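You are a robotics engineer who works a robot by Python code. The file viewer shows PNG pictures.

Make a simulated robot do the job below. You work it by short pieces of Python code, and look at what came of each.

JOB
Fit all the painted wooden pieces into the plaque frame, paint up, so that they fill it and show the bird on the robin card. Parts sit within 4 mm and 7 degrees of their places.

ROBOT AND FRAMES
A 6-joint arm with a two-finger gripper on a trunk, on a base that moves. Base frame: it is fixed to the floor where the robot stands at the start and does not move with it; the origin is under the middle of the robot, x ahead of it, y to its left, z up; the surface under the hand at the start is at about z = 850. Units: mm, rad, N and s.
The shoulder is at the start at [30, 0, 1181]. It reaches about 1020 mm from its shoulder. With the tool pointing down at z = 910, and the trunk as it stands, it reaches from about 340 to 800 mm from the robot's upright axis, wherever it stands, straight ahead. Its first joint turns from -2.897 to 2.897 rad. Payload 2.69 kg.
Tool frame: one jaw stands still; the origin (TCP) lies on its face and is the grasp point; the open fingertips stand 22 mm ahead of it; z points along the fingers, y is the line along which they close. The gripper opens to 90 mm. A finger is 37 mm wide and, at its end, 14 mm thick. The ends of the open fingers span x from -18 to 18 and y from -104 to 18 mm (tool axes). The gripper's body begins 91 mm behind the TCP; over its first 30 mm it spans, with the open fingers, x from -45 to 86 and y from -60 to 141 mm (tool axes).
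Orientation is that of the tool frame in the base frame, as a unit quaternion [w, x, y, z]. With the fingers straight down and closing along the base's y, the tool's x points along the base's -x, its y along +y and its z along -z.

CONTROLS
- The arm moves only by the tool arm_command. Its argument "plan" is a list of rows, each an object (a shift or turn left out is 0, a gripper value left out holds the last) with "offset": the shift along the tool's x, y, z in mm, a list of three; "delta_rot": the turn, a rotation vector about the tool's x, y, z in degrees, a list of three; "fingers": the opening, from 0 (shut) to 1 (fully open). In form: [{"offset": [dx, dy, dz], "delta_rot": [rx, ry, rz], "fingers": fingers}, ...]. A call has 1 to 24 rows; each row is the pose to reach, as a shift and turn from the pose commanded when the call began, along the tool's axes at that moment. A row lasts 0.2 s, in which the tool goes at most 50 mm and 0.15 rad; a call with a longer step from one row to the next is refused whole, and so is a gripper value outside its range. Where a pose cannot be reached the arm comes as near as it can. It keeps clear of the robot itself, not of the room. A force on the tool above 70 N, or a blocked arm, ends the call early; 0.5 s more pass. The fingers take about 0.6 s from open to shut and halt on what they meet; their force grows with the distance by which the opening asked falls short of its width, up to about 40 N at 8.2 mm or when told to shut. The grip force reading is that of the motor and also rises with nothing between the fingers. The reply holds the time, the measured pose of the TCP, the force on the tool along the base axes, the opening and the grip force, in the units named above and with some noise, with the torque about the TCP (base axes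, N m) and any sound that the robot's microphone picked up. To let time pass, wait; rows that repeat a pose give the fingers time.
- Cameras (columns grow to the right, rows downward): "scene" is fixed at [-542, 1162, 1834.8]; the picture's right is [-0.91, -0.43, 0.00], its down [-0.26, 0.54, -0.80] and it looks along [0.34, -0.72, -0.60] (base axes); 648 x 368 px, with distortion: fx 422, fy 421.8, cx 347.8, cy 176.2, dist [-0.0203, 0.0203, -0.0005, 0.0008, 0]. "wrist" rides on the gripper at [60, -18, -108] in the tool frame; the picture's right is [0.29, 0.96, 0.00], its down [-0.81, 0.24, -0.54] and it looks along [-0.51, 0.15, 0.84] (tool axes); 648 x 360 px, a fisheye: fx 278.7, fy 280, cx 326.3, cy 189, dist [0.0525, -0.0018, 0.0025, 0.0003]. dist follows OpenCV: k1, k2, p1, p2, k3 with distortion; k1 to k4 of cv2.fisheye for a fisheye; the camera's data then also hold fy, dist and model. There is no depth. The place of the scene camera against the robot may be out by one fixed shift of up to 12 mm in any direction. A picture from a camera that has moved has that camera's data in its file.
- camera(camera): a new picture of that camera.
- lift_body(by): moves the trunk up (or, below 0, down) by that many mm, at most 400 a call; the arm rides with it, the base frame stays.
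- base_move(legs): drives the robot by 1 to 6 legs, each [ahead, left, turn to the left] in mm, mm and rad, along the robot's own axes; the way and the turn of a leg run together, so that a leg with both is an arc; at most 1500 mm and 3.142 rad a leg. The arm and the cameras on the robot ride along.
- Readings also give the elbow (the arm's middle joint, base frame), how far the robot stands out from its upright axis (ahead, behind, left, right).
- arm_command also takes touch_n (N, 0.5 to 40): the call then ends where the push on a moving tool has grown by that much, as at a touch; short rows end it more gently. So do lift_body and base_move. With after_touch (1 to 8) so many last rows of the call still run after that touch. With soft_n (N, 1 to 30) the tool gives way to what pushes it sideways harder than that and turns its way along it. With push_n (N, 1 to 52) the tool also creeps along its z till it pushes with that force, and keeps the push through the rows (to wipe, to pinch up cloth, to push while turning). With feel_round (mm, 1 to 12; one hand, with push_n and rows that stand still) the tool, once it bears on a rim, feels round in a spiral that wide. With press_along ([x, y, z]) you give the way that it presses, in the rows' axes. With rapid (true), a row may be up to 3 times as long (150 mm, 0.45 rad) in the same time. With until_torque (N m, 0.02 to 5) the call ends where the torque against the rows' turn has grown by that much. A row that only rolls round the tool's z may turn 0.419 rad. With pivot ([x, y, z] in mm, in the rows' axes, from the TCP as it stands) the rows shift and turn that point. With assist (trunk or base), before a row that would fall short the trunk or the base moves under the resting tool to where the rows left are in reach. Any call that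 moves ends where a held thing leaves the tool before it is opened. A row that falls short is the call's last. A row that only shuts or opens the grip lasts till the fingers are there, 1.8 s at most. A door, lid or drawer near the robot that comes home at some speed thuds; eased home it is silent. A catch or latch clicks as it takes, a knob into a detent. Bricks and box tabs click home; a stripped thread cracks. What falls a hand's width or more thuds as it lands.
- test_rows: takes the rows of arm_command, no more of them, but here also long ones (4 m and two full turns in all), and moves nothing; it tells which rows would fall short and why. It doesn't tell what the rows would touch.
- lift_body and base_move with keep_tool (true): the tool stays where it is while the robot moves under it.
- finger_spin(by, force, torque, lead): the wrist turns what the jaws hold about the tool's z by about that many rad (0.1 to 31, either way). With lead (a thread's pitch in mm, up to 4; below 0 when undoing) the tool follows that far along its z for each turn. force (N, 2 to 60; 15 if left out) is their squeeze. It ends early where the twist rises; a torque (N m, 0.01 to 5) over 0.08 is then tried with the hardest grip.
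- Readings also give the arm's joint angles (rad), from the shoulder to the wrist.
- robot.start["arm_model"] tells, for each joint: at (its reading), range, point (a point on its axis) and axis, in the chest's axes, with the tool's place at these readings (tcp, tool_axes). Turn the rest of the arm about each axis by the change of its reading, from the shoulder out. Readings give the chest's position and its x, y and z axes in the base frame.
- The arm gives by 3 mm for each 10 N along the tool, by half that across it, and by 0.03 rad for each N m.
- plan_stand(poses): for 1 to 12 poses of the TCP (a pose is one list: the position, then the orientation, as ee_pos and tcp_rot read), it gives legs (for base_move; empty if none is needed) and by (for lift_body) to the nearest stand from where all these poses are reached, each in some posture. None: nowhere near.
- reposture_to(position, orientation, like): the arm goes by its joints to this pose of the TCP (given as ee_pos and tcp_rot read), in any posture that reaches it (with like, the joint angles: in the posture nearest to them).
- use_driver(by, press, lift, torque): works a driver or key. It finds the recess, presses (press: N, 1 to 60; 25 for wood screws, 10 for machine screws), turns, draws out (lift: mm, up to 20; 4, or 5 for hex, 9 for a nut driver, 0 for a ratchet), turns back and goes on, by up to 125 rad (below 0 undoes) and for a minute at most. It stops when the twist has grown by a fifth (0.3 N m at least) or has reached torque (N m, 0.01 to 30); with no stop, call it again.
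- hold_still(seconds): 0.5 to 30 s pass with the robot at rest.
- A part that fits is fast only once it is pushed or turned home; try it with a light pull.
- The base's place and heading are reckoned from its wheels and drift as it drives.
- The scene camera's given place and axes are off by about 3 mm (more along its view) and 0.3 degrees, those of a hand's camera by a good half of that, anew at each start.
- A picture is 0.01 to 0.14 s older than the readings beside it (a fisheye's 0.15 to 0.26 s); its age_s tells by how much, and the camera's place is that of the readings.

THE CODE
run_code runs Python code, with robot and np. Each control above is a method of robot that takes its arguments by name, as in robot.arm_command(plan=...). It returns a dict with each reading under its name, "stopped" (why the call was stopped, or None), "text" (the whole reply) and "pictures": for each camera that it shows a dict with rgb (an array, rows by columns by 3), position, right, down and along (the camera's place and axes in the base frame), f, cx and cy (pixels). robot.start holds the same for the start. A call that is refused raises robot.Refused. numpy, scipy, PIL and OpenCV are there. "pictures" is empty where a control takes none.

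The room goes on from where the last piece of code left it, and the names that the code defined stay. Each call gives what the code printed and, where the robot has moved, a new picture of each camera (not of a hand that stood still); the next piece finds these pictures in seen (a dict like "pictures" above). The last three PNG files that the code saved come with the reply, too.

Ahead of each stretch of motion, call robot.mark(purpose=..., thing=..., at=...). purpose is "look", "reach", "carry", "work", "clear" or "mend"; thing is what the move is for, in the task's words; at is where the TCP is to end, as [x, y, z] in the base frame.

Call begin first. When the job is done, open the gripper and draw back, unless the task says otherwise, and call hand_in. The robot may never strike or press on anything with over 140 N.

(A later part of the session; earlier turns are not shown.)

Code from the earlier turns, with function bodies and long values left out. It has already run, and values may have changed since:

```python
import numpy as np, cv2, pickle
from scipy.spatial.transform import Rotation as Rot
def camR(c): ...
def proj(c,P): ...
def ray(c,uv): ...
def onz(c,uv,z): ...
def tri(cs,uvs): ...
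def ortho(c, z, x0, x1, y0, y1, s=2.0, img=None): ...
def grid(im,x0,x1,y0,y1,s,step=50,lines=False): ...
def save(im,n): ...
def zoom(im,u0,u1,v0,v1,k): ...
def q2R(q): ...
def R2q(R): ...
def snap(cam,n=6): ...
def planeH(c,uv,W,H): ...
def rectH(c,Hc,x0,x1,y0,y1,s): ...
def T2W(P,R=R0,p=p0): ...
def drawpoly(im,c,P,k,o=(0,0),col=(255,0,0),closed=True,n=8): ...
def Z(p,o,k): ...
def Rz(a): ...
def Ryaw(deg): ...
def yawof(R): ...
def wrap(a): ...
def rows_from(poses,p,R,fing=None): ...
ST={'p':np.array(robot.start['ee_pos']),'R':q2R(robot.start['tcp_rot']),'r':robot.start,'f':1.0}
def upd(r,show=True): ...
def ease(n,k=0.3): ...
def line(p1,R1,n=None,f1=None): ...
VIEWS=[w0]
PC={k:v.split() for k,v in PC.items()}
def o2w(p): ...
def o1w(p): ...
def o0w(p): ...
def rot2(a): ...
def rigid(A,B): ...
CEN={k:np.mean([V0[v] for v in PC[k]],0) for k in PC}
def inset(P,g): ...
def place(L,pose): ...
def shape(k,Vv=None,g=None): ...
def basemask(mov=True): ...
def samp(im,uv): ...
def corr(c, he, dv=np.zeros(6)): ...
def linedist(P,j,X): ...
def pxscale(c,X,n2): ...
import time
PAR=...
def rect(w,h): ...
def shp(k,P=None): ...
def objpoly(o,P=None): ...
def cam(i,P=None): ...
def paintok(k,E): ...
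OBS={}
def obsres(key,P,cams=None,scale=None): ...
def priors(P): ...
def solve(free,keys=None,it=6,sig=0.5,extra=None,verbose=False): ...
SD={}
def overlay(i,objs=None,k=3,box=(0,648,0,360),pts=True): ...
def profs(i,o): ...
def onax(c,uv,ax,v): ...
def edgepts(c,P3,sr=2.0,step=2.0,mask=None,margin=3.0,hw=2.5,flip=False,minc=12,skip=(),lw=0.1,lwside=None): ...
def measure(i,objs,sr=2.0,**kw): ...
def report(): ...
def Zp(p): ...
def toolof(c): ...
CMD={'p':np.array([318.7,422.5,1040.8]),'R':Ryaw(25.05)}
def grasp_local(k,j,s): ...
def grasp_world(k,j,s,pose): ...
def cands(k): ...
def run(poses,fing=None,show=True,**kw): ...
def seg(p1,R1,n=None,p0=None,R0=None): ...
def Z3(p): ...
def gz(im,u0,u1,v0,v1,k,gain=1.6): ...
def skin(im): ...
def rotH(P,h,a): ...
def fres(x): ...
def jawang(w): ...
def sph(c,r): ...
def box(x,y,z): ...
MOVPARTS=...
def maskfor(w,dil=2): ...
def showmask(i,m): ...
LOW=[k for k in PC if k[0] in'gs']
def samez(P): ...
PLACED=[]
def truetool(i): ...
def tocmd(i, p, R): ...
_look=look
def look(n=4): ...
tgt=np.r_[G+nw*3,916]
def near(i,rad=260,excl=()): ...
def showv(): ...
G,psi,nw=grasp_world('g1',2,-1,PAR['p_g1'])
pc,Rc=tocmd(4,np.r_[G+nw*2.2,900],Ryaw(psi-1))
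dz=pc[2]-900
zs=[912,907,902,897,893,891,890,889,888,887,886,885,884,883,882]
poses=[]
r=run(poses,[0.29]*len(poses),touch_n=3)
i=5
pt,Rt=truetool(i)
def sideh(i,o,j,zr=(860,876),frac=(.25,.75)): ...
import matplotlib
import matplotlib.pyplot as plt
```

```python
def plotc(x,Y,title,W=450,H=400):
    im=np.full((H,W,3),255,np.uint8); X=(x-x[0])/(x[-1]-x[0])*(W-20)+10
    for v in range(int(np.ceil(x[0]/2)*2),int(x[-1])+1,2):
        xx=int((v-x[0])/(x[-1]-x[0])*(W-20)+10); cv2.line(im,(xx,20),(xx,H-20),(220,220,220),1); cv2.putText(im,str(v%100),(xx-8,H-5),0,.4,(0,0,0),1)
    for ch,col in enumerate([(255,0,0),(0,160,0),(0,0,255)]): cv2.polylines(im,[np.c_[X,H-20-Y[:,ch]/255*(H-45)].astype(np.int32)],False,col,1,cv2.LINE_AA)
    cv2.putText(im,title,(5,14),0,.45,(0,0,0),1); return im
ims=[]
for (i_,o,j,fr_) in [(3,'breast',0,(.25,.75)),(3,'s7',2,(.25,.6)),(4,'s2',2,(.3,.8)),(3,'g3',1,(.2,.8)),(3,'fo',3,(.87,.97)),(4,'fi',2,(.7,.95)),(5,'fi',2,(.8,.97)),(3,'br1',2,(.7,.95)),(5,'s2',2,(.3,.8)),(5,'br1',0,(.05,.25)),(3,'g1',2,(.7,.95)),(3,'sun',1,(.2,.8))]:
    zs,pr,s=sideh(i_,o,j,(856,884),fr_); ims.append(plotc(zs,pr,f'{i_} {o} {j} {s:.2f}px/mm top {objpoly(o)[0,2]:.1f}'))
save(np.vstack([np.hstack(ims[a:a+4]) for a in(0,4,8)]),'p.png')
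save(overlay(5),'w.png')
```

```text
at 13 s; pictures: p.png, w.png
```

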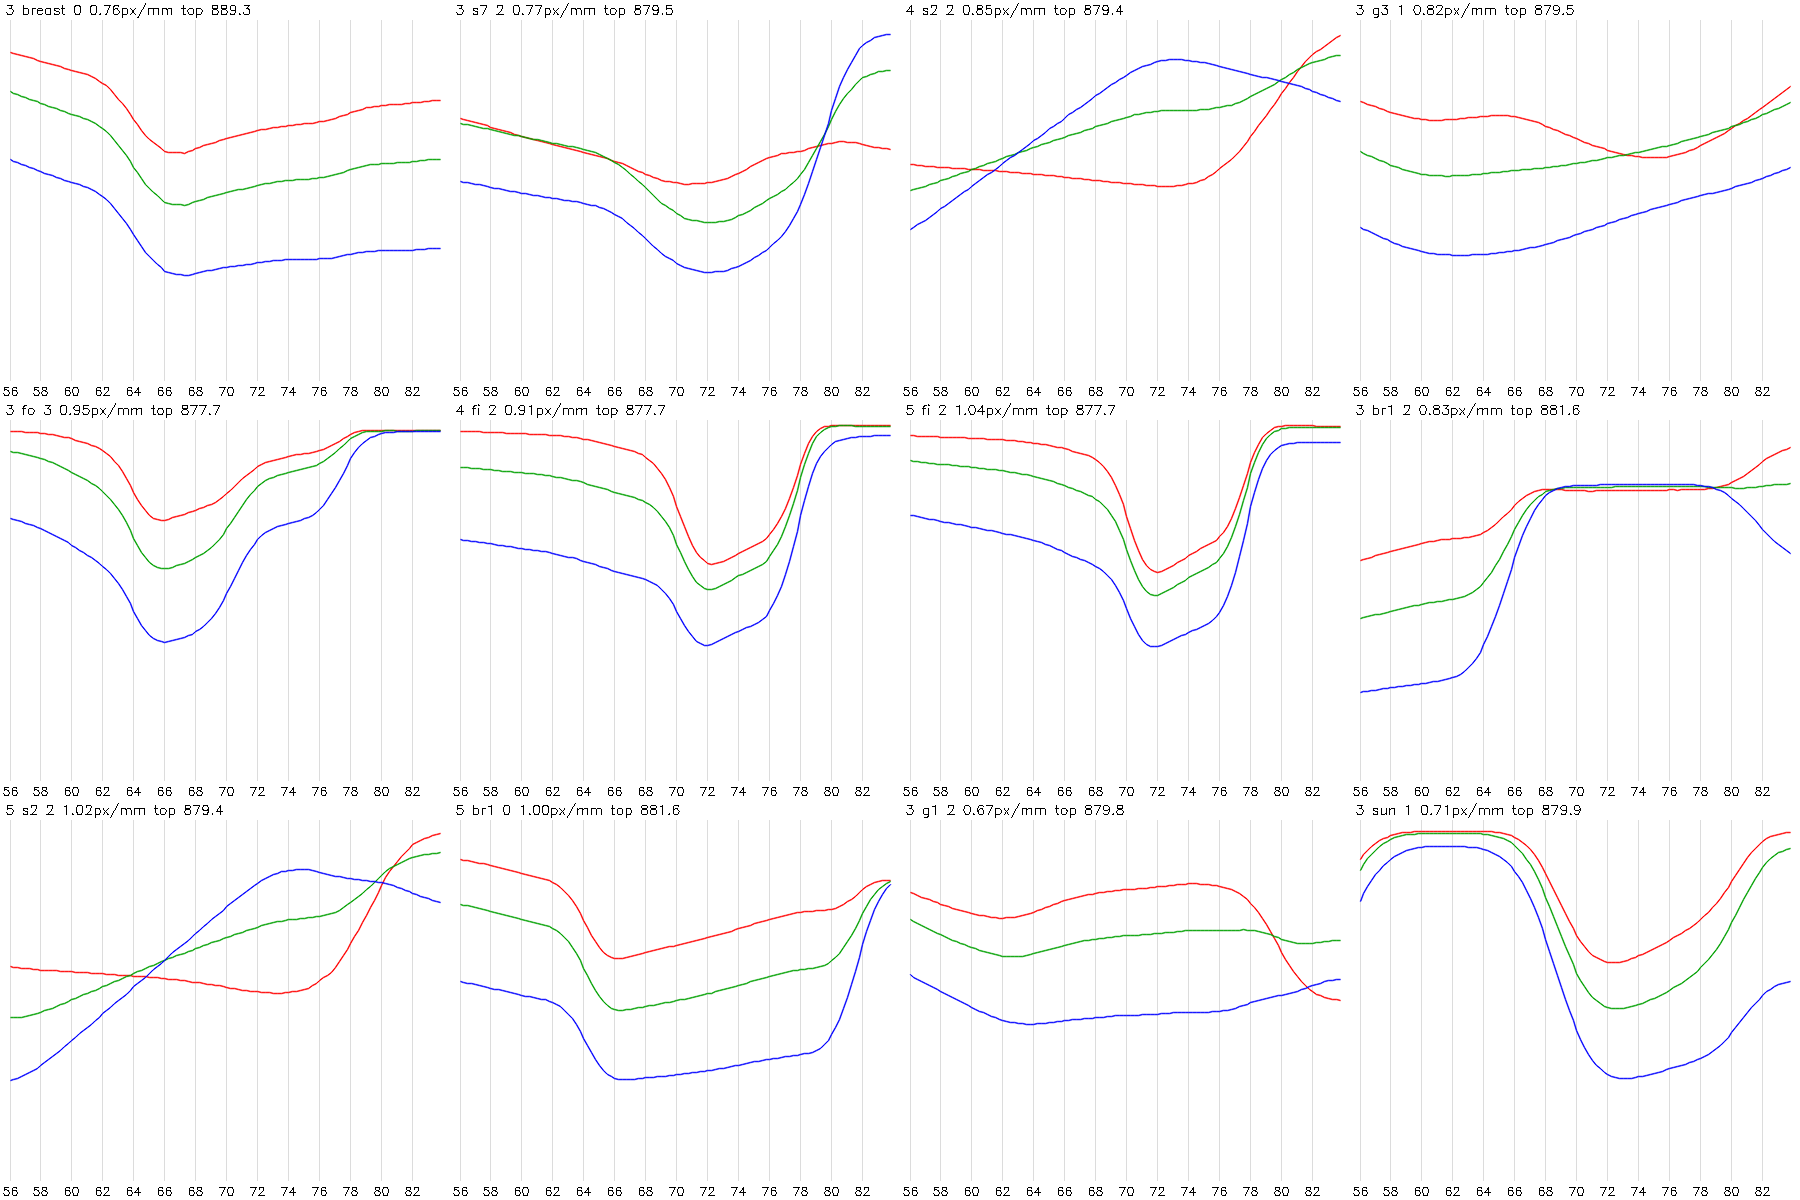

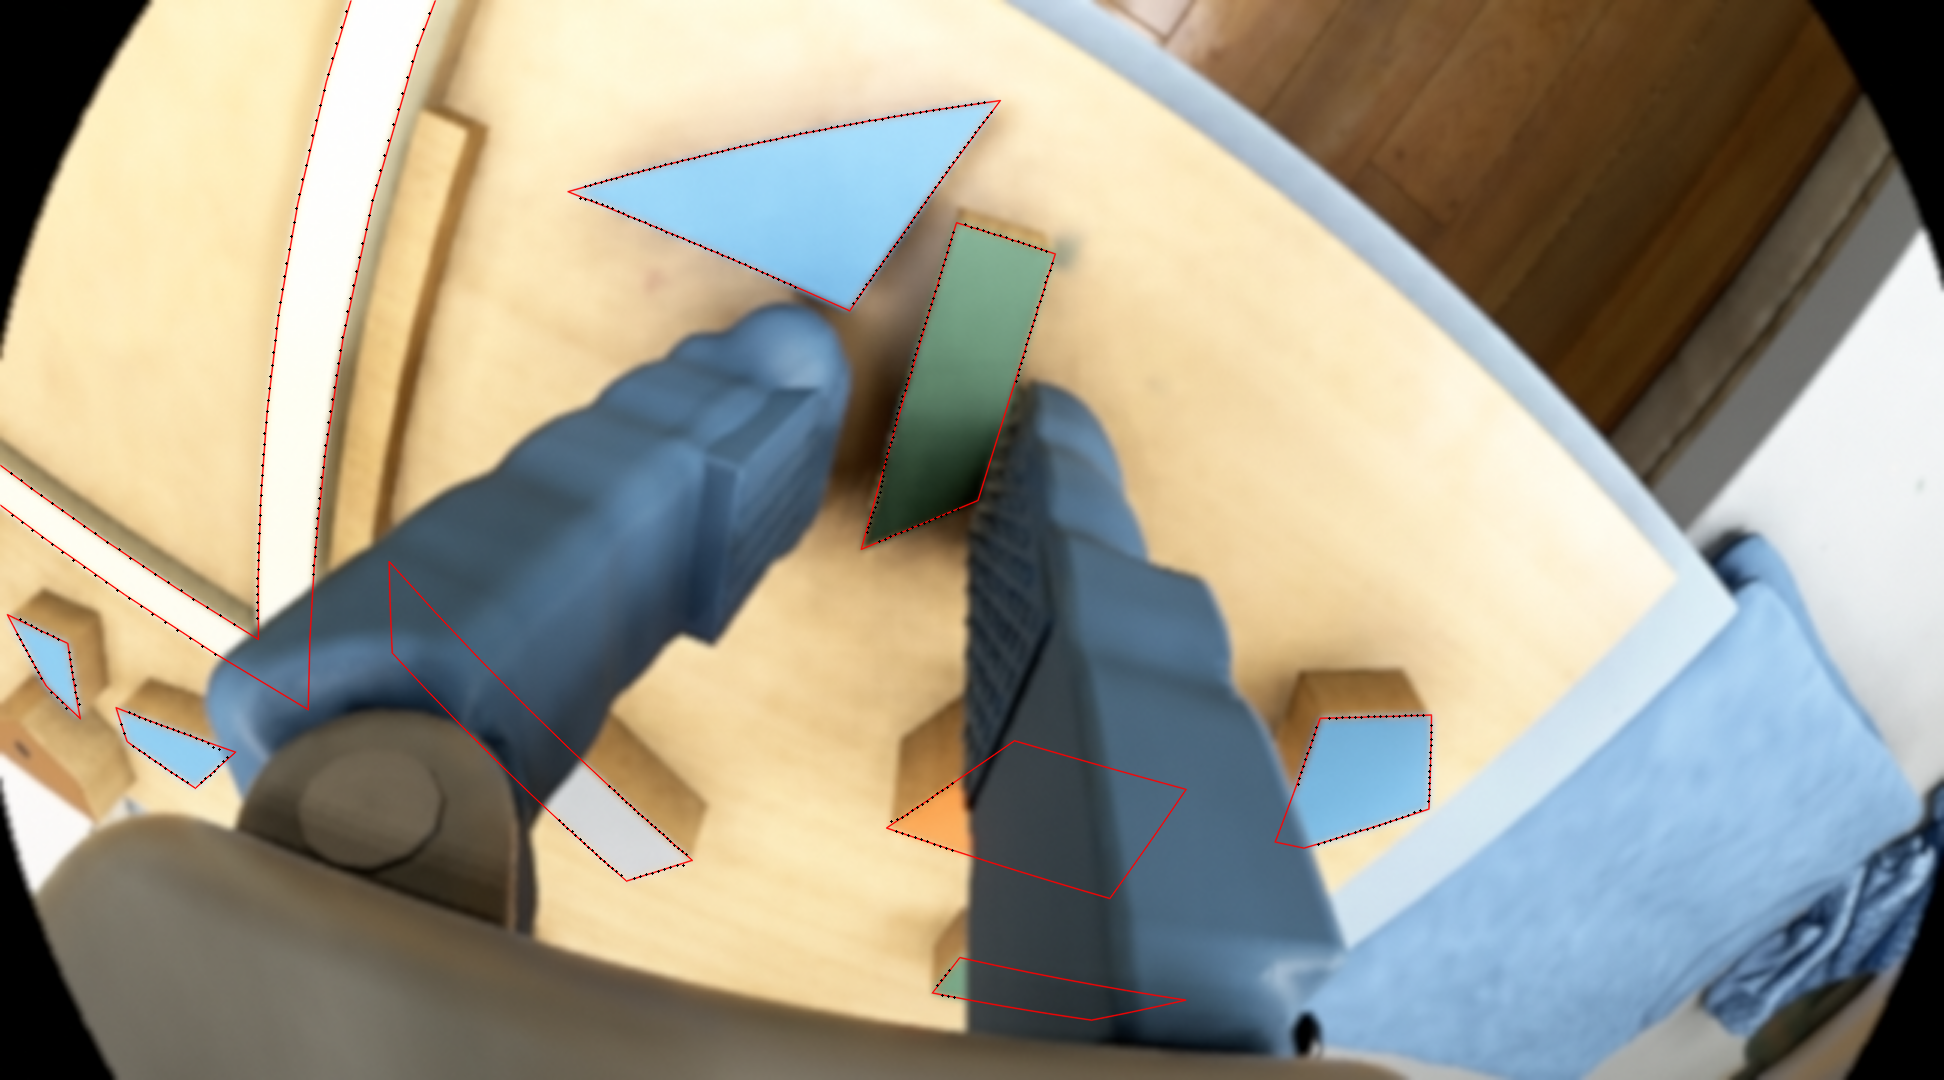

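```python
p1=CMD['p']+[0,0,1.0]
robot.mark(purpose='reach',thing='green bottom-left piece',at=p1.tolist())
r=run([(p1,CMD['R'])]*3,[0.13]*3); print(r['text'])
i=look(4)
PAR['p_g1@1']=PAR['p_g1'].copy()
for key in list(OBS):
    if key[1]=='g1': OBS[(key[0],'g1@1')]=OBS.pop(key)
for sr in(4,2,1.5):
    measure(i,near(i,330),sr); print(solve(['v%d'%i,'p_g1'],[k for k in OBS if k[0]==i],it=3,sig=max(.3,sr/5)))
showv()
pt,Rt=truetool(i); print(pt,yawof(Rt),np.degrees(Rt[:2,2]),'g1 in tool',(objpoly('g1')-pt)@Rt,SD['p_g1'])
save(overlay(i,k=7,box=(200,420,50,230)),'w.png')
```

```text
t 13.9 p [299.8, 508.8, 892.3] yaw 28.96 tilt [ 0.56 -0.33] F [0.1, 0.1, -0.5] w 14.6 ff 15.4 q7 0.602 stop None []
t: 13.9
ee_pos: [299.8, 508.8, 892.3]
tcp_rot: [0.004, -0.25, 0.968, -0.004]
contact_force: [0.1, 0.1, -0.5]
mean force: [0.23, 0.09, -0.22]
ft_torque: [0.03, -0.03, -0.01]
width: 14.6
finger_force: 15.4
joint angles: [-1.089, 0.846, 0.0, 1.702, -0.021, 0.59, 0.602]
elbow: [181.1, 296.4, 1423.0]
joints allow a turn about the tool's z of: [2.443, -3.491]
trunk travel left (down, up): [-250.0, 290.0]
robot x, y, heading: [0.4, 0.3, 0.003]
stands out: [354.0, 270.0, 663.0, 270.0]
chest position: [1.8, 2.9, 1180.6]
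chest axes: [[1.0, 0.0, -0.0019], [0.0, 1.0, -0.0029], [0.0019, 0.0029, 1.0]]
 view 6 tool [299.74 509.82 891.72] yaw 28.81 tilt [ 0.57 -0.15] | -cmd [ 0.15 -0.98  1.42] [-0.04 -0.14 -0.19] | read-cam [ 0.06 -1.02  0.58]
(np.float64(0.1482702860070169), 508)
(np.float64(0.14802105567350612), 539)
(np.float64(0.14458463787009954), 542)
1 [-0.42  0.33 -0.15] [-0.03  0.08  0.07]
2 [ 1.66 -1.26 -0.23] [-0.15 -0.04 -0.36]
3 [-0.08 -0.11 -0.44] [ 0.06 -0.18  0.06]
4 [ 0.21 -0.68 -0.12] [0.01 0.04 0.08]
5 [-1.18  1.16  0.34] [0.07 0.02 0.15]
6 [-0.66  0.44 -0.88] [-0.05  0.09  0.07]
[298.86 510.23 890.73] 28.87463698992836 [ 0.48 -0.2 ] g1 in tool [[ 41.37 -13.96   9.76]
 [-14.21 -14.04  10.07]
 [  0.41   1.91   9.88]
 [ 41.35   0.61   9.66]] [0.07 0.11 0.   0.41]
at 14 s; pictures: scene, wrist, w.png
```

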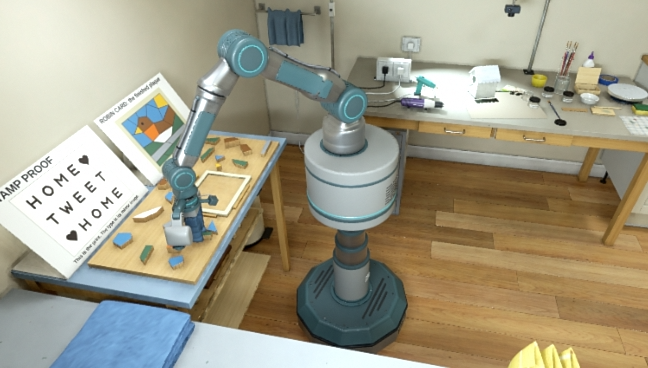

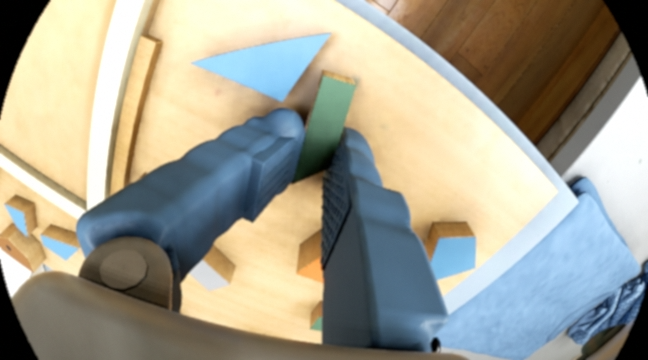

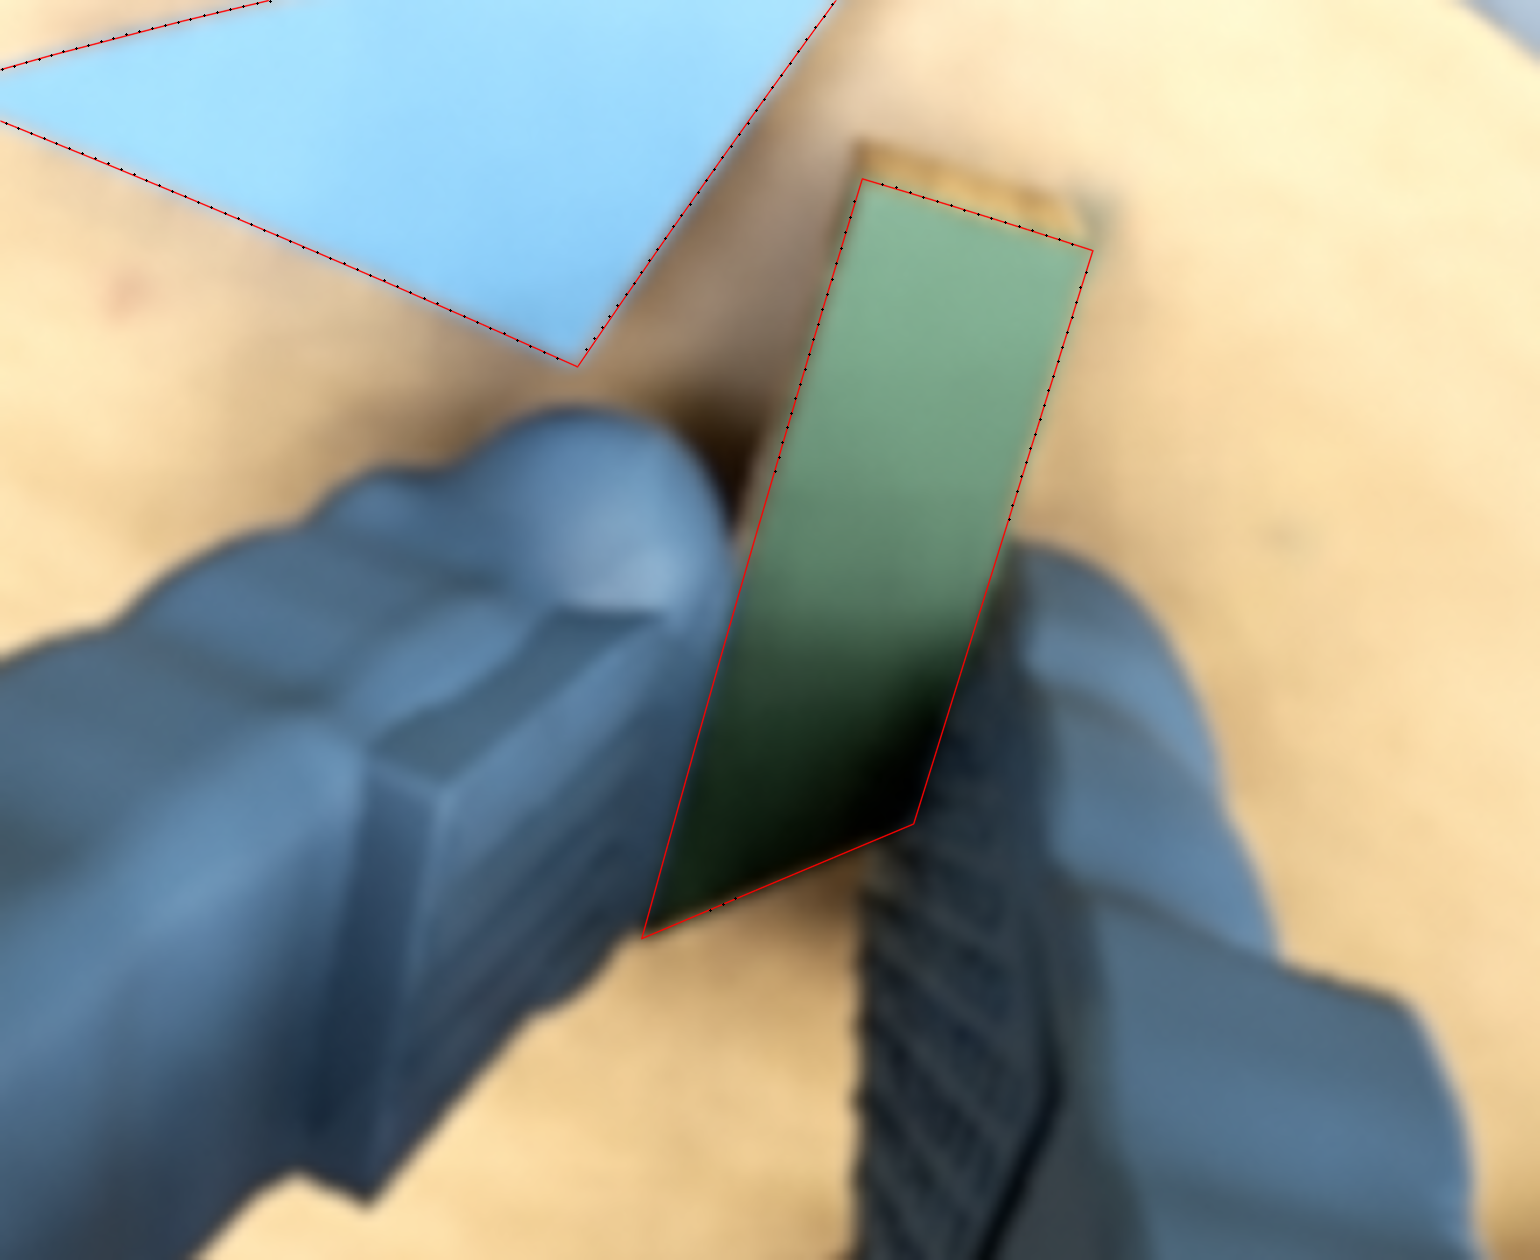

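```python
TIP=25.8; ZB=863.8
TH=dict({k:16 for k in LOW},br1=18,br2=18,tail=20.4,beak=22,belly=23,head=23.6,breast=25.6,wing=27.8)
def zfloor(): return PAR['fr'][3]-7.8
def sstep(t): t=np.clip(t,0,1); return t*t*(3-2*t)
def trap(t,k=.28):
    tt=np.linspace(0,1,401); v=sstep(np.minimum(tt,1-tt)/k); s=np.concatenate([[0],np.cumsum(v[1:]+v[:-1])]); return np.interp(t,tt,s/s[-1])
def azim(p): return np.degrees(np.arctan2(p[1],p[0]))
def arc(p1,R1,zt=945,up=2,down=1,vmax=42):
    p0,R0=CMD['p'],CMD['R']; p1=np.array(p1,float)
    y0=azim(p0)+wrap(yawof(R0)-azim(p0)); y1=azim(p1)+wrap(yawof(R1)-azim(p1))
    assert abs(y1-azim(p1))<169,(y1,azim(p1))
    E0=R0@Ryaw(y0).T; E1=R1@Ryaw(y1).T; e0=Rot.from_matrix(E0).as_rotvec(); e1=Rot.from_matrix(E1).as_rotvec()
    n=int(np.ceil(max(np.linalg.norm((p1-p0)[:2])/vmax,abs(y1-y0)/8.3,2.5)/0.72)); N=n+up+down
    poses=[]
    for k in range(1,N+1):
        a=trap((k-up)/n); 
        z=zt+(p0[2]-zt)*(1-sstep(k/(up+2.)))+(p1[2]-zt)*sstep((k-(N-down-3))/(down+3.))
        xy=p0[:2]+(p1-p0)[:2]*a
        rr=np.linalg.norm(xy); rmin=min(365,np.linalg.norm(p0[:2]),np.linalg.norm(p1[:2]))
        if rr<rmin: xy=xy*rmin/rr
        poses.append((np.r_[xy,z],Rot.from_rotvec(e0+(e1-e0)*a).as_matrix()@Ryaw(y0+(y1-y0)*a)))
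    return poses
def runlong(poses,fing=None,**kw):
    if len(poses)<=24: return run(poses,fing,**kw)
    # one flowing call: resample to 24 rows
    idx=np.linspace(-1,len(poses)-1,25)[1:]; P=[(CMD['p'],CMD['R'])]+list(poses); out=[]
    for x in idx+1:
        a=min(int(np.floor(x)),len(P)-2); f=x-a
        out.append((P[a][0]*(1-f)+P[a+1][0]*f,Rot.from_rotvec(Rot.from_matrix(P[a+1][1]@P[a][1].T).as_rotvec()*f).as_matrix()@P[a][1]))
    if fing is not None: fing=[fing[min(len(fing)-1,int(np.ceil(x)))] for x in idx]
    return run(out,fing,rapid=True,**kw)
HAND={}
def sethand(k,i):
    pt,Rt=truetool(i); p=PAR['p_'+k]
    HAND.update(k=k,t=(np.r_[p[:2],p[3]]-pt)@Rt,a=p[2]-np.radians(yawof(Rt)))
def toolfor(pose):
    R=Ryaw(np.degrees(pose[2]-HAND['a'])); return np.r_[pose[:2],pose[3]]-R@HAND['t'],R
def heldpose(pt,Rt):
    q=pt+Rt@HAND['t']; return np.array([q[0],q[1],HAND['a']+np.radians(yawof(Rt)),q[2]])
def F2W(uv,dth=0,z=0):
    # frame coordinates: origin at the inner near-left corner
    f=PAR['fr']; return np.r_[rot2(f[2])@(np.asarray(uv)-PAR['fd'][:2]/2)+f[:2],f[2]+dth,z]
def W2F(xy):
    f=PAR['fr']; return (np.asarray(xy)[...,:2]-f[:2])@rot2(f[2])+PAR['fd'][:2]/2
def inframe(o): return W2F(objpoly(o))
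def dang(o): return wrap(np.degrees(PAR['p_'+o][2]-PAR['fr'][2]))
NI={}
def freeze(k):
    # keep what was seen of the piece so far as an old instance
    n=NI[k]=NI.get(k,10)+1; nm=f'{k}@{n}'; used=False
    for key in list(OBS):
        if key[1]==k: OBS[(key[0],nm)]=OBS.pop(key); used=True
    if used: PAR['p_'+nm]=PAR['p_'+k].copy()
    return nm
BOARD=set(PC); ONB={'g1@0','g1@1'}
def samez(P):
    r=[]
    for f in P:
        if f[:2]!='p_': continue
        o=f[2:]; k=o.split('@')[0]
        if k in LOW or k[:2]=='br' and k!='breast':
            if o in BOARD or o in ONB: r.append((P[f][3]-TH[k]-(P['fr'][3]-13.9))*4)
            elif o in PLACED: r.append((P[f][3]-TH[k]-(P['fr'][3]-7.8))*2)
        if o in ZH:
            i,zt=ZH[o]; pt,Rt=toolof(corr(VIEWS[i],np.zeros(6),P['v%d'%i])) if i==len(VIEWS)-1 else ZHT[o]
            r.append((((np.r_[P[f][:2],P[f][3]]-pt)@Rt)[2]-zt)*4)
    return np.array(r)
ZH={}; ZHT={}
sethand('g1',6); BOARD.discard('g1'); print(HAND)
def hoverfit(k,i,extra_objs=()):
    freeze(k); ZH.pop(k,None)
    objs=[o for o in near(i,300,excl=[k])]
    keys=lambda:[q for q in OBS if q[0]==i]
    for sr in(5,2.5):
        measure(i,objs,sr); solve(['v%d'%i],keys(),it=3,sig=max(.3,sr/5))
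    pt,Rt=truetool(i); PAR['p_'+k]=heldpose(pt,Rt); z=PAR['p_'+k][3]; t0,a0=HAND['t'].copy(),HAND['a']
    def pri(P):
        h=heldpose(pt,Rt); d=P['p_'+k]-h; return [d[0]*1,d[1]*1,d[2]*30,d[3]*5]
    for sr in(3,1.5):
        measure(i,[k],sr); e=solve(['p_'+k],[q for q in keys() if q[1]==k],it=3,sig=.4,extra=pri)
    sethand(k,i); print(' in hand',k,e,'shift',(HAND['t']-t0).round(2),round(np.degrees(HAND['a']-a0),2),'frame uv',(W2F(PAR['p_'+k])-CEN[k]).round(2),'ang %.2f'%dang(k),'above floor %.1f'%(PAR['p_'+k][3]-TH[k]-zfloor()))
tp=F2W(CEN['g1']+[2.5,2.5],0,zfloor()+16+12)
pt,Rt=toolfor(tp); print(pt,yawof(Rt))
poses=arc(pt,Rt,zt=935); print(len(poses))
robot.mark(purpose='carry',thing='green bottom-left piece',at=pt.tolist())
r=runlong(poses)
i=look(5); hoverfit('g1',i); showv()
save(overlay(i),'w.png')
```

```text
{'k': 'g1', 't': array([17.91, -6.07,  9.84]), 'a': np.float64(-0.0016725096695415775)}
[325.61 338.85 907.71] -75.71729458180735
21
t 18.4 p [325.2, 337.6, 908.7] yaw -75.62 tilt [-0.18  0.14] F [0.0, -0.1, -0.6] w 14.6 ff 15.7 q7 2.164 stop None []
 view 7 tool [326.35 338.59 908.5 ] yaw -75.54 tilt [-0.09  0.17] | -cmd [ 0.74 -0.26  0.8 ] [0.17 0.09 0.17] | read-cam [-1.15 -0.99  0.2 ]
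 in hand g1 (np.float64(0.2543987285632694), 62) shift [-0.13  0.16  0.13] -0.02 frame uv [3.3  0.46] ang 0.14 above floor 14.9
2 [ 1.66 -1.26 -0.23] [-0.15 -0.04 -0.36]
3 [-0.08 -0.11 -0.44] [ 0.06 -0.18  0.06]
4 [ 0.21 -0.68 -0.12] [0.01 0.04 0.08]
5 [-1.18  1.16  0.34] [0.07 0.02 0.15]
6 [-0.66  0.44 -0.88] [-0.05  0.09  0.07]
7 [-3.   -0.67  1.99] [-0.12 -0.17 -0.02]
at 18 s; pictures: scene, wrist, w.png
```

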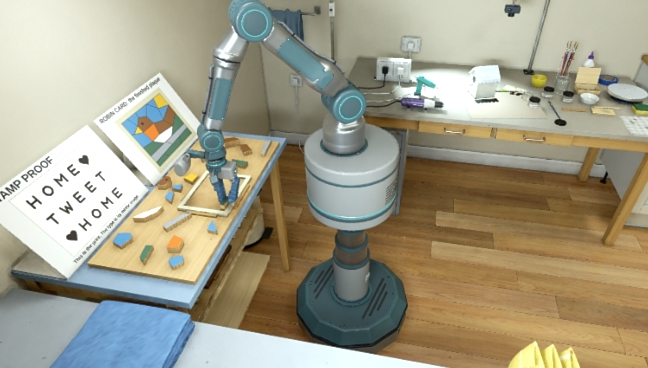

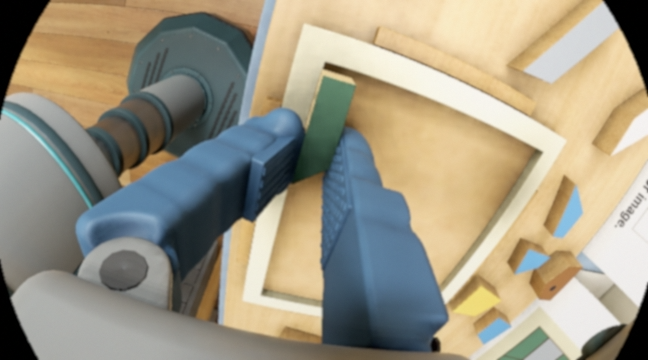

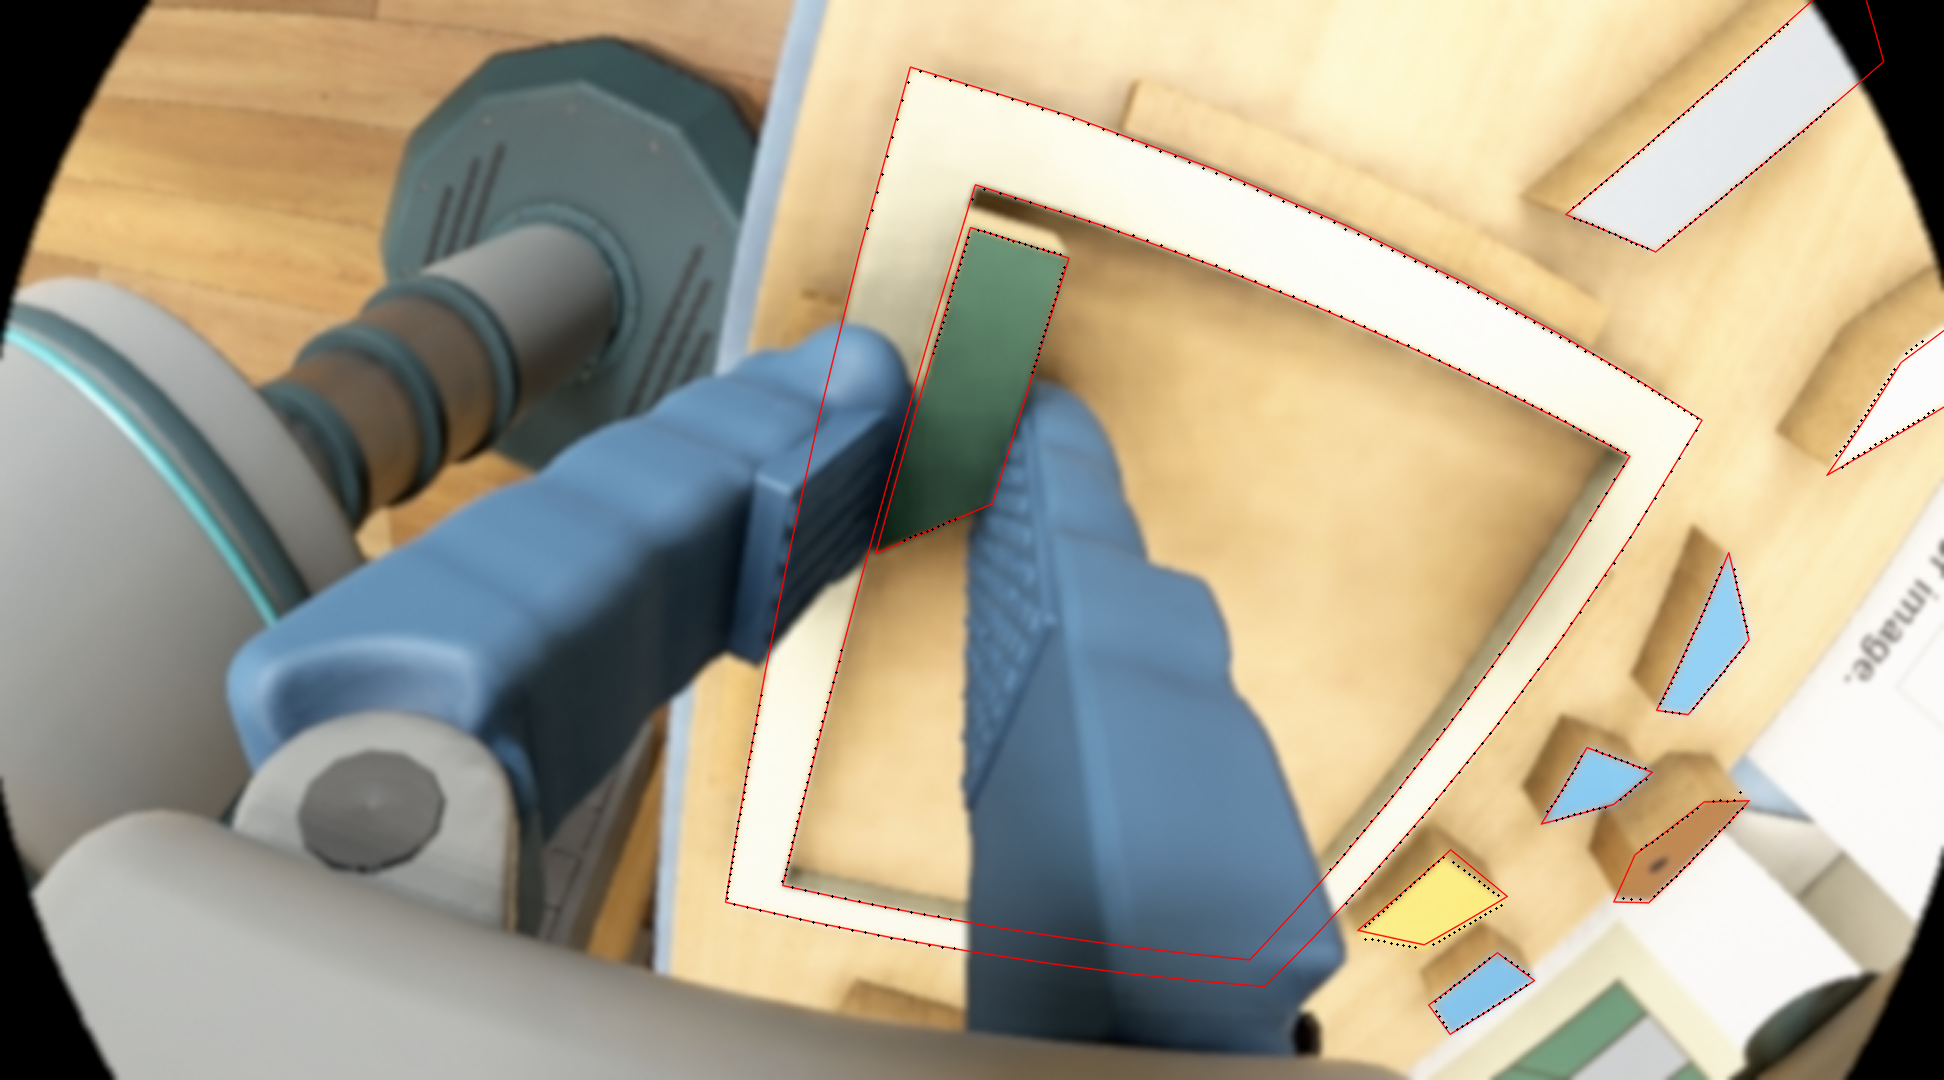

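```python
def globalfit(it=2):
    held=HAND.get('k')
    keys=[q for q in OBS if q[1]!=held and q[1] not in NOFIT]
    free=[f for f in PAR if f!='p_%s'%held and f[2:] not in NOFIT]
    return solve(free,keys,it=it,sig=.3,extra=samez)
NOFIT={'g1@11'}
t0=time.time(); cam0=camR(cam(6)); 
print(globalfit(3),time.time()-t0); report(); showv()
# in-hand pose again from the grip view, under the new calibration
PAR['p_g1@11'][3]=PAR['fr'][3]-13.9+16+0.8
solve(['p_g1@11'],[(6,'g1@11')],it=3,extra=lambda P:[(P['p_g1@11'][3]-(P['fr'][3]-13.9+16+0.8))*3])
PAR['p_g1']=PAR['p_g1@11'].copy(); sethand('g1',6); print(HAND)
print('tip',truetool(5)[0][2]-(PAR['fr'][3]-13.9))
OBS.pop((7,'g1')); hoverfit('g1',7)
```

```text
(np.float64(0.24692563362105655), 4865) 10.595685243606567
he [-1.35 -1.11 -0.86] [ 0.02 -0.02 -0.04] [ 0.13 -0.11 -0.27] [0.48 1.1  1.64]
g [0.06] [0.05]
WH [189.47 149.75] [0.43 0.59]
fr [397.43 303.21  -1.32 877.49] [0.54 0.53 0.   1.94]
fd [189.81 152.03 220.69 182.98] [0.25 0.21 0.3  0.28]
{'g1': np.float64(900.7), 'g2': np.float64(879.6), 'g3': np.float64(879.5), 'br1': np.float64(881.5), 'br2': np.float64(881.6), 'g4': np.float64(879.3), 'g5': np.float64(879.6), 'belly': np.float64(885.8), 'breast': np.float64(889.2), 'wing': np.float64(891.4), 'tail': np.float64(884.1), 'head': np.float64(887.2), 'beak': np.float64(885.7), 's1': np.float64(879.4), 's2': np.float64(879.4), 's3': np.float64(879.5), 's4': np.float64(879.6), 's5': np.float64(879.6), 's6': np.float64(879.5), 's7': np.float64(879.4), 'sun': np.float64(880.2)}
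2 [ 1.79 -1.32 -0.24] [-0.2  -0.02 -0.37]
3 [ 0.32  0.25 -0.58] [ 0.07 -0.19  0.05]
4 [ 0.31 -0.98 -0.27] [0.01 0.02 0.06]
5 [-1.06  0.96  0.15] [ 0.07 -0.    0.13]
6 [-0.55  0.23 -1.1 ] [-0.04  0.07  0.05]
7 [-0.32 -0.05  1.89] [-0.06 -0.13 -0.01]
{'k': 'g1', 't': array([16.61, -7.23, 10.03]), 'a': np.float64(-0.00044607865692769533)}
tip 25.82810661803353
 in hand g1 (np.float64(0.22329724207303914), 62) shift [-0.13  0.17  0.12] 0.01 frame uv [3.38 0.49] ang 0.28 above floor 14.7
at 18 s; pictures: none, as the robot has not moved
```

```python
def cmdfor(i,k,duv,h,dth=0):
    pt,Rt=toolfor(F2W(CEN[k]+duv,np.radians(dth),zfloor()+TH[k]+h)); return tocmd(i,pt,Rt)
def resync(poses,r):
    # after a touch stop: the commanded pose lies on the stopped row's line, as far as the tool got
    import re
    m=re.search(r'row (\d+)',r['stopped'] or '')
    if not m: return
    n=int(m.group(1))-1; P=[RS['p0']]+[q[0] for q in poses]; Rr=[RS['R0']]+[q[1] for q in poses]
    a,b=P[n],P[n+1]; d=b-a
    if np.linalg.norm(d)<1e-6: CMD['p'],CMD['R']=b.copy(),Rr[n+1]; return
    d/=np.linalg.norm(d); c=robot.camera(camera='wrist')['pictures']['wrist']; pm=(toolof(c)[0]+ST['p'])/2
    CMD['p']=a+d*((pm-a)@d); CMD['R']=Rr[n+1]
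RS={}
def trun(poses,fing=None,**kw):
    RS['p0'],RS['R0']=CMD['p'].copy(),CMD['R'].copy()
    r=run(poses,fing,**kw); resync(poses,r); return r
way=[((2.6,1.6),12),((2,2),9),((2,2),6),((1.6,1.6),4),((1,1),3),((.5,.5),2.5),((0.1,0.1),2.5)]
poses=[cmdfor(7,'g1',d,h) for d,h in way]
robot.mark(purpose='carry',thing='green bottom-left piece',at=poses[-1][0].tolist())
r=trun(poses,touch_n=4)
i=look(5); hoverfit('g1',i); showv()
save(overlay(i,k=7,box=(220,440,30,210)),'w.png')
```

```text
t 20.6 p [325.6, 341.0, 897.0] yaw -75.87 tilt [-0.23 -0.11] F [1.6, -2.7, 0.6] w 14.6 ff 15.7 q7 2.178 stop stopped in row 7: the force on the tool changed by as much as was asked; the commanded pose now lies on the row's line, as far along as the tool got []
    t: 20.6
 view 8 tool [326.05 342.46 895.66] yaw -75.99 tilt [-0.15  0.07] | -cmd [0.53 1.25 0.12] [0.17 0.12 0.02] | read-cam [-0.45 -1.46  1.34]
 in hand g1 (np.float64(0.09243521407341172), 63) shift [-0.05  0.13 -0.02] 0.44 frame uv [0.6  0.56] ang 0.50 above floor -0.0
3 [ 0.32  0.25 -0.58] [ 0.07 -0.19  0.05]
4 [ 0.31 -0.98 -0.27] [0.01 0.02 0.06]
5 [-1.06  0.96  0.15] [ 0.07 -0.    0.13]
6 [-0.55  0.23 -1.1 ] [-0.04  0.07  0.05]
7 [-0.31 -0.02  1.89] [-0.06 -0.12 -0.01]
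8 [-1.03 -1.28 -0.03] [-0.07 -0.14  0.21]
at 21 s; pictures: scene, wrist, w.png
```

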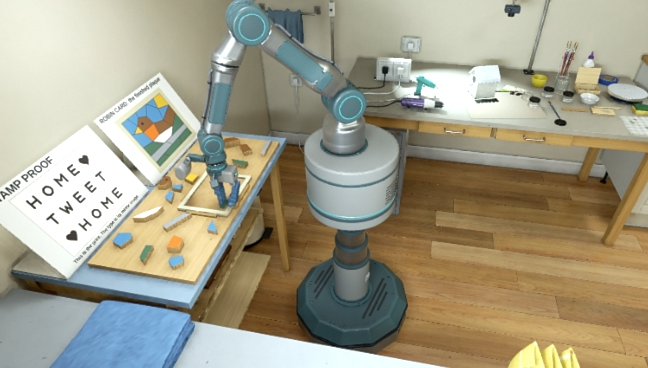

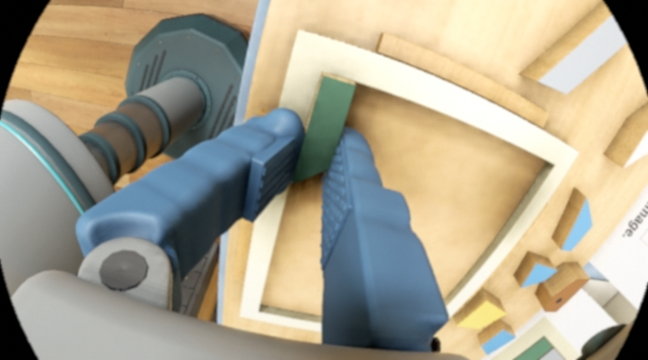

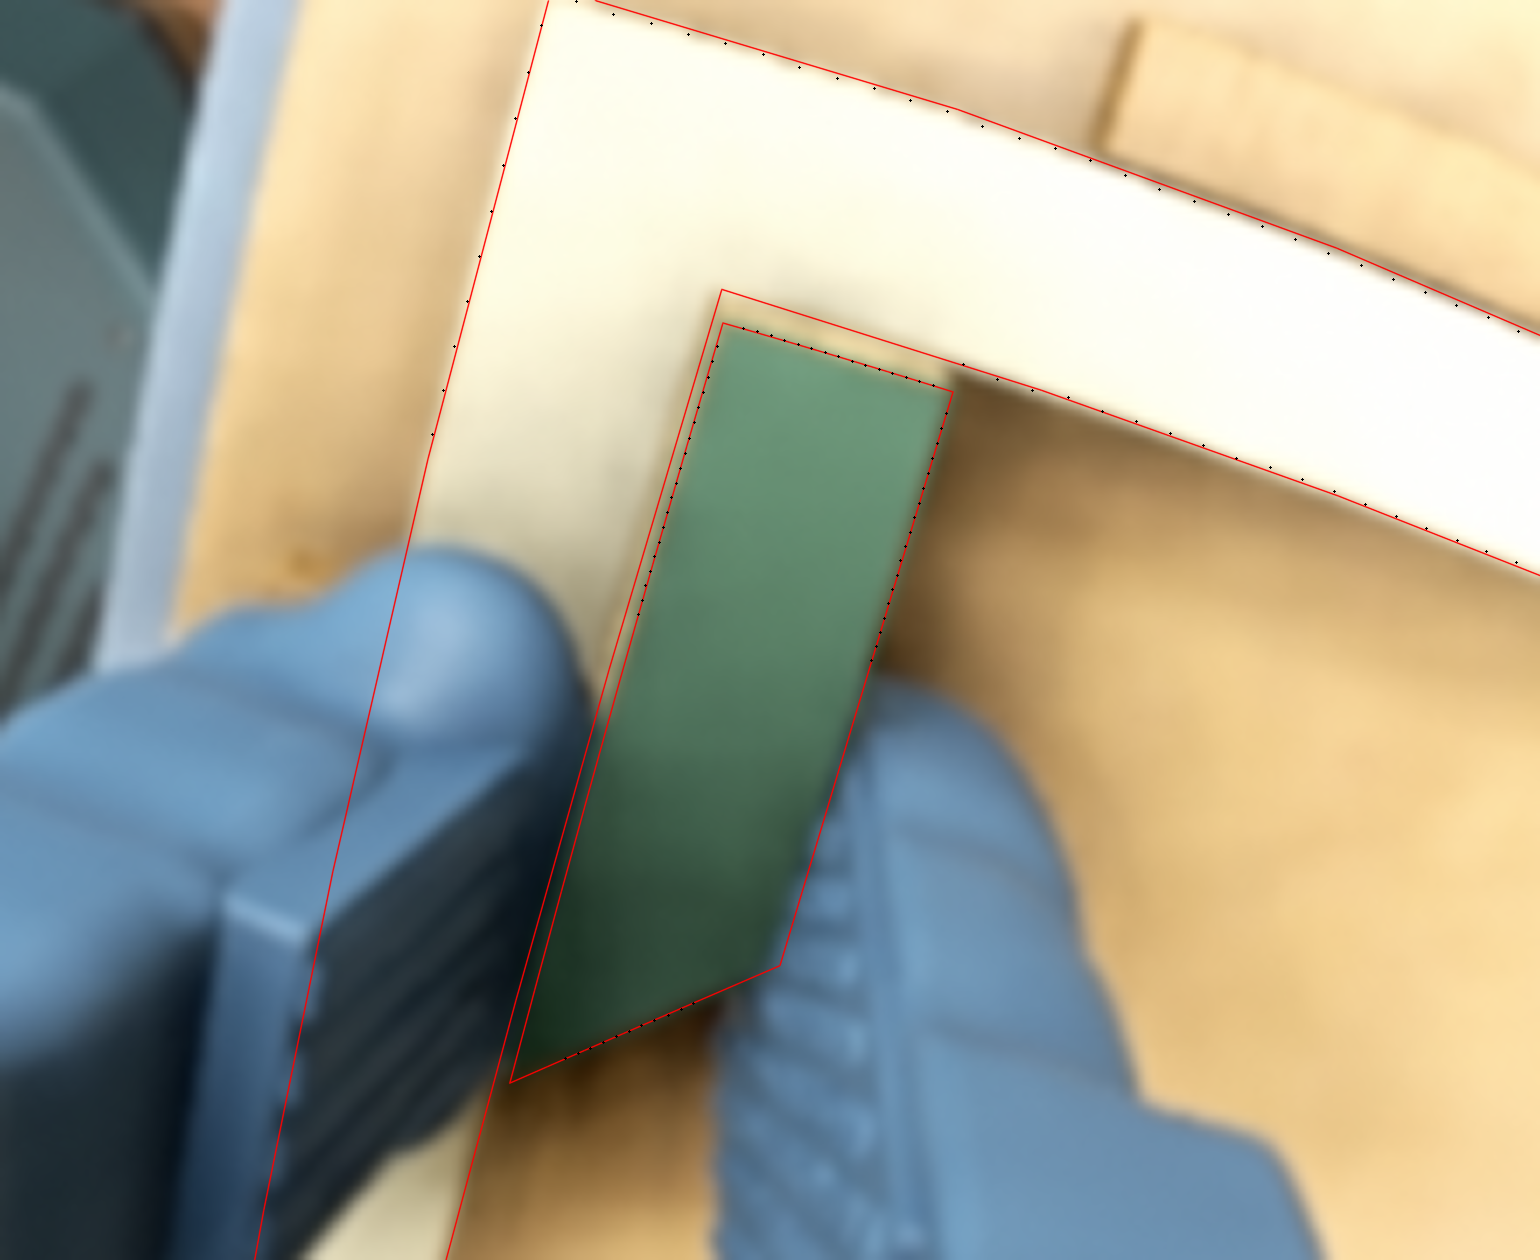

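```python
def uvvec(d): return np.r_[rot2(PAR['fr'][2])@np.asarray(d,float),0]
def fuv(r):
    F=np.array(r.get('mean force',r['contact_force'])); return np.r_[F[:2]@rot2(PAR['fr'][2]),F[2]].round(2)
p1=CMD['p']+uvvec([0.25,-0.7]); R1=Rz(np.radians(-0.4))@CMD['R']
r=run([(p1,R1)]*3); print(fuv(r),r['ft_torque'])
i=look(5); hoverfit('g1',i); print(inframe('g1'))
save(overlay(i,k=7,box=(220,440,30,210)),'w.png')
```

```text
t 21.2 p [325.6, 340.7, 896.9] yaw -76.35 tilt [-0.07 -0.09] F [3.8, 0.8, 1.0] w 14.6 ff 14.3 q7 2.187 stop None []
[-0.29  3.55  0.6 ] [0.03, -0.07, 0.06]
 view 9 tool [326.04 342.21 895.56] yaw -76.38 tilt [-0.01  0.15] | -cmd [1.14 1.41 0.02] [ 0.26 -0.02  0.02] | read-cam [-0.44 -1.51  1.34]
 in hand g1 (np.float64(0.08818795231084665), 63) shift [ 0.02 -0.01 -0.02] 0.02 frame uv [0.72 0.65] ang 0.08 above floor -0.2
[[ 0.79  0.67]
 [56.38  0.77]
 [41.74 16.67]
 [ 0.77 15.25]]
at 21 s; pictures: scene, wrist, w.png
```

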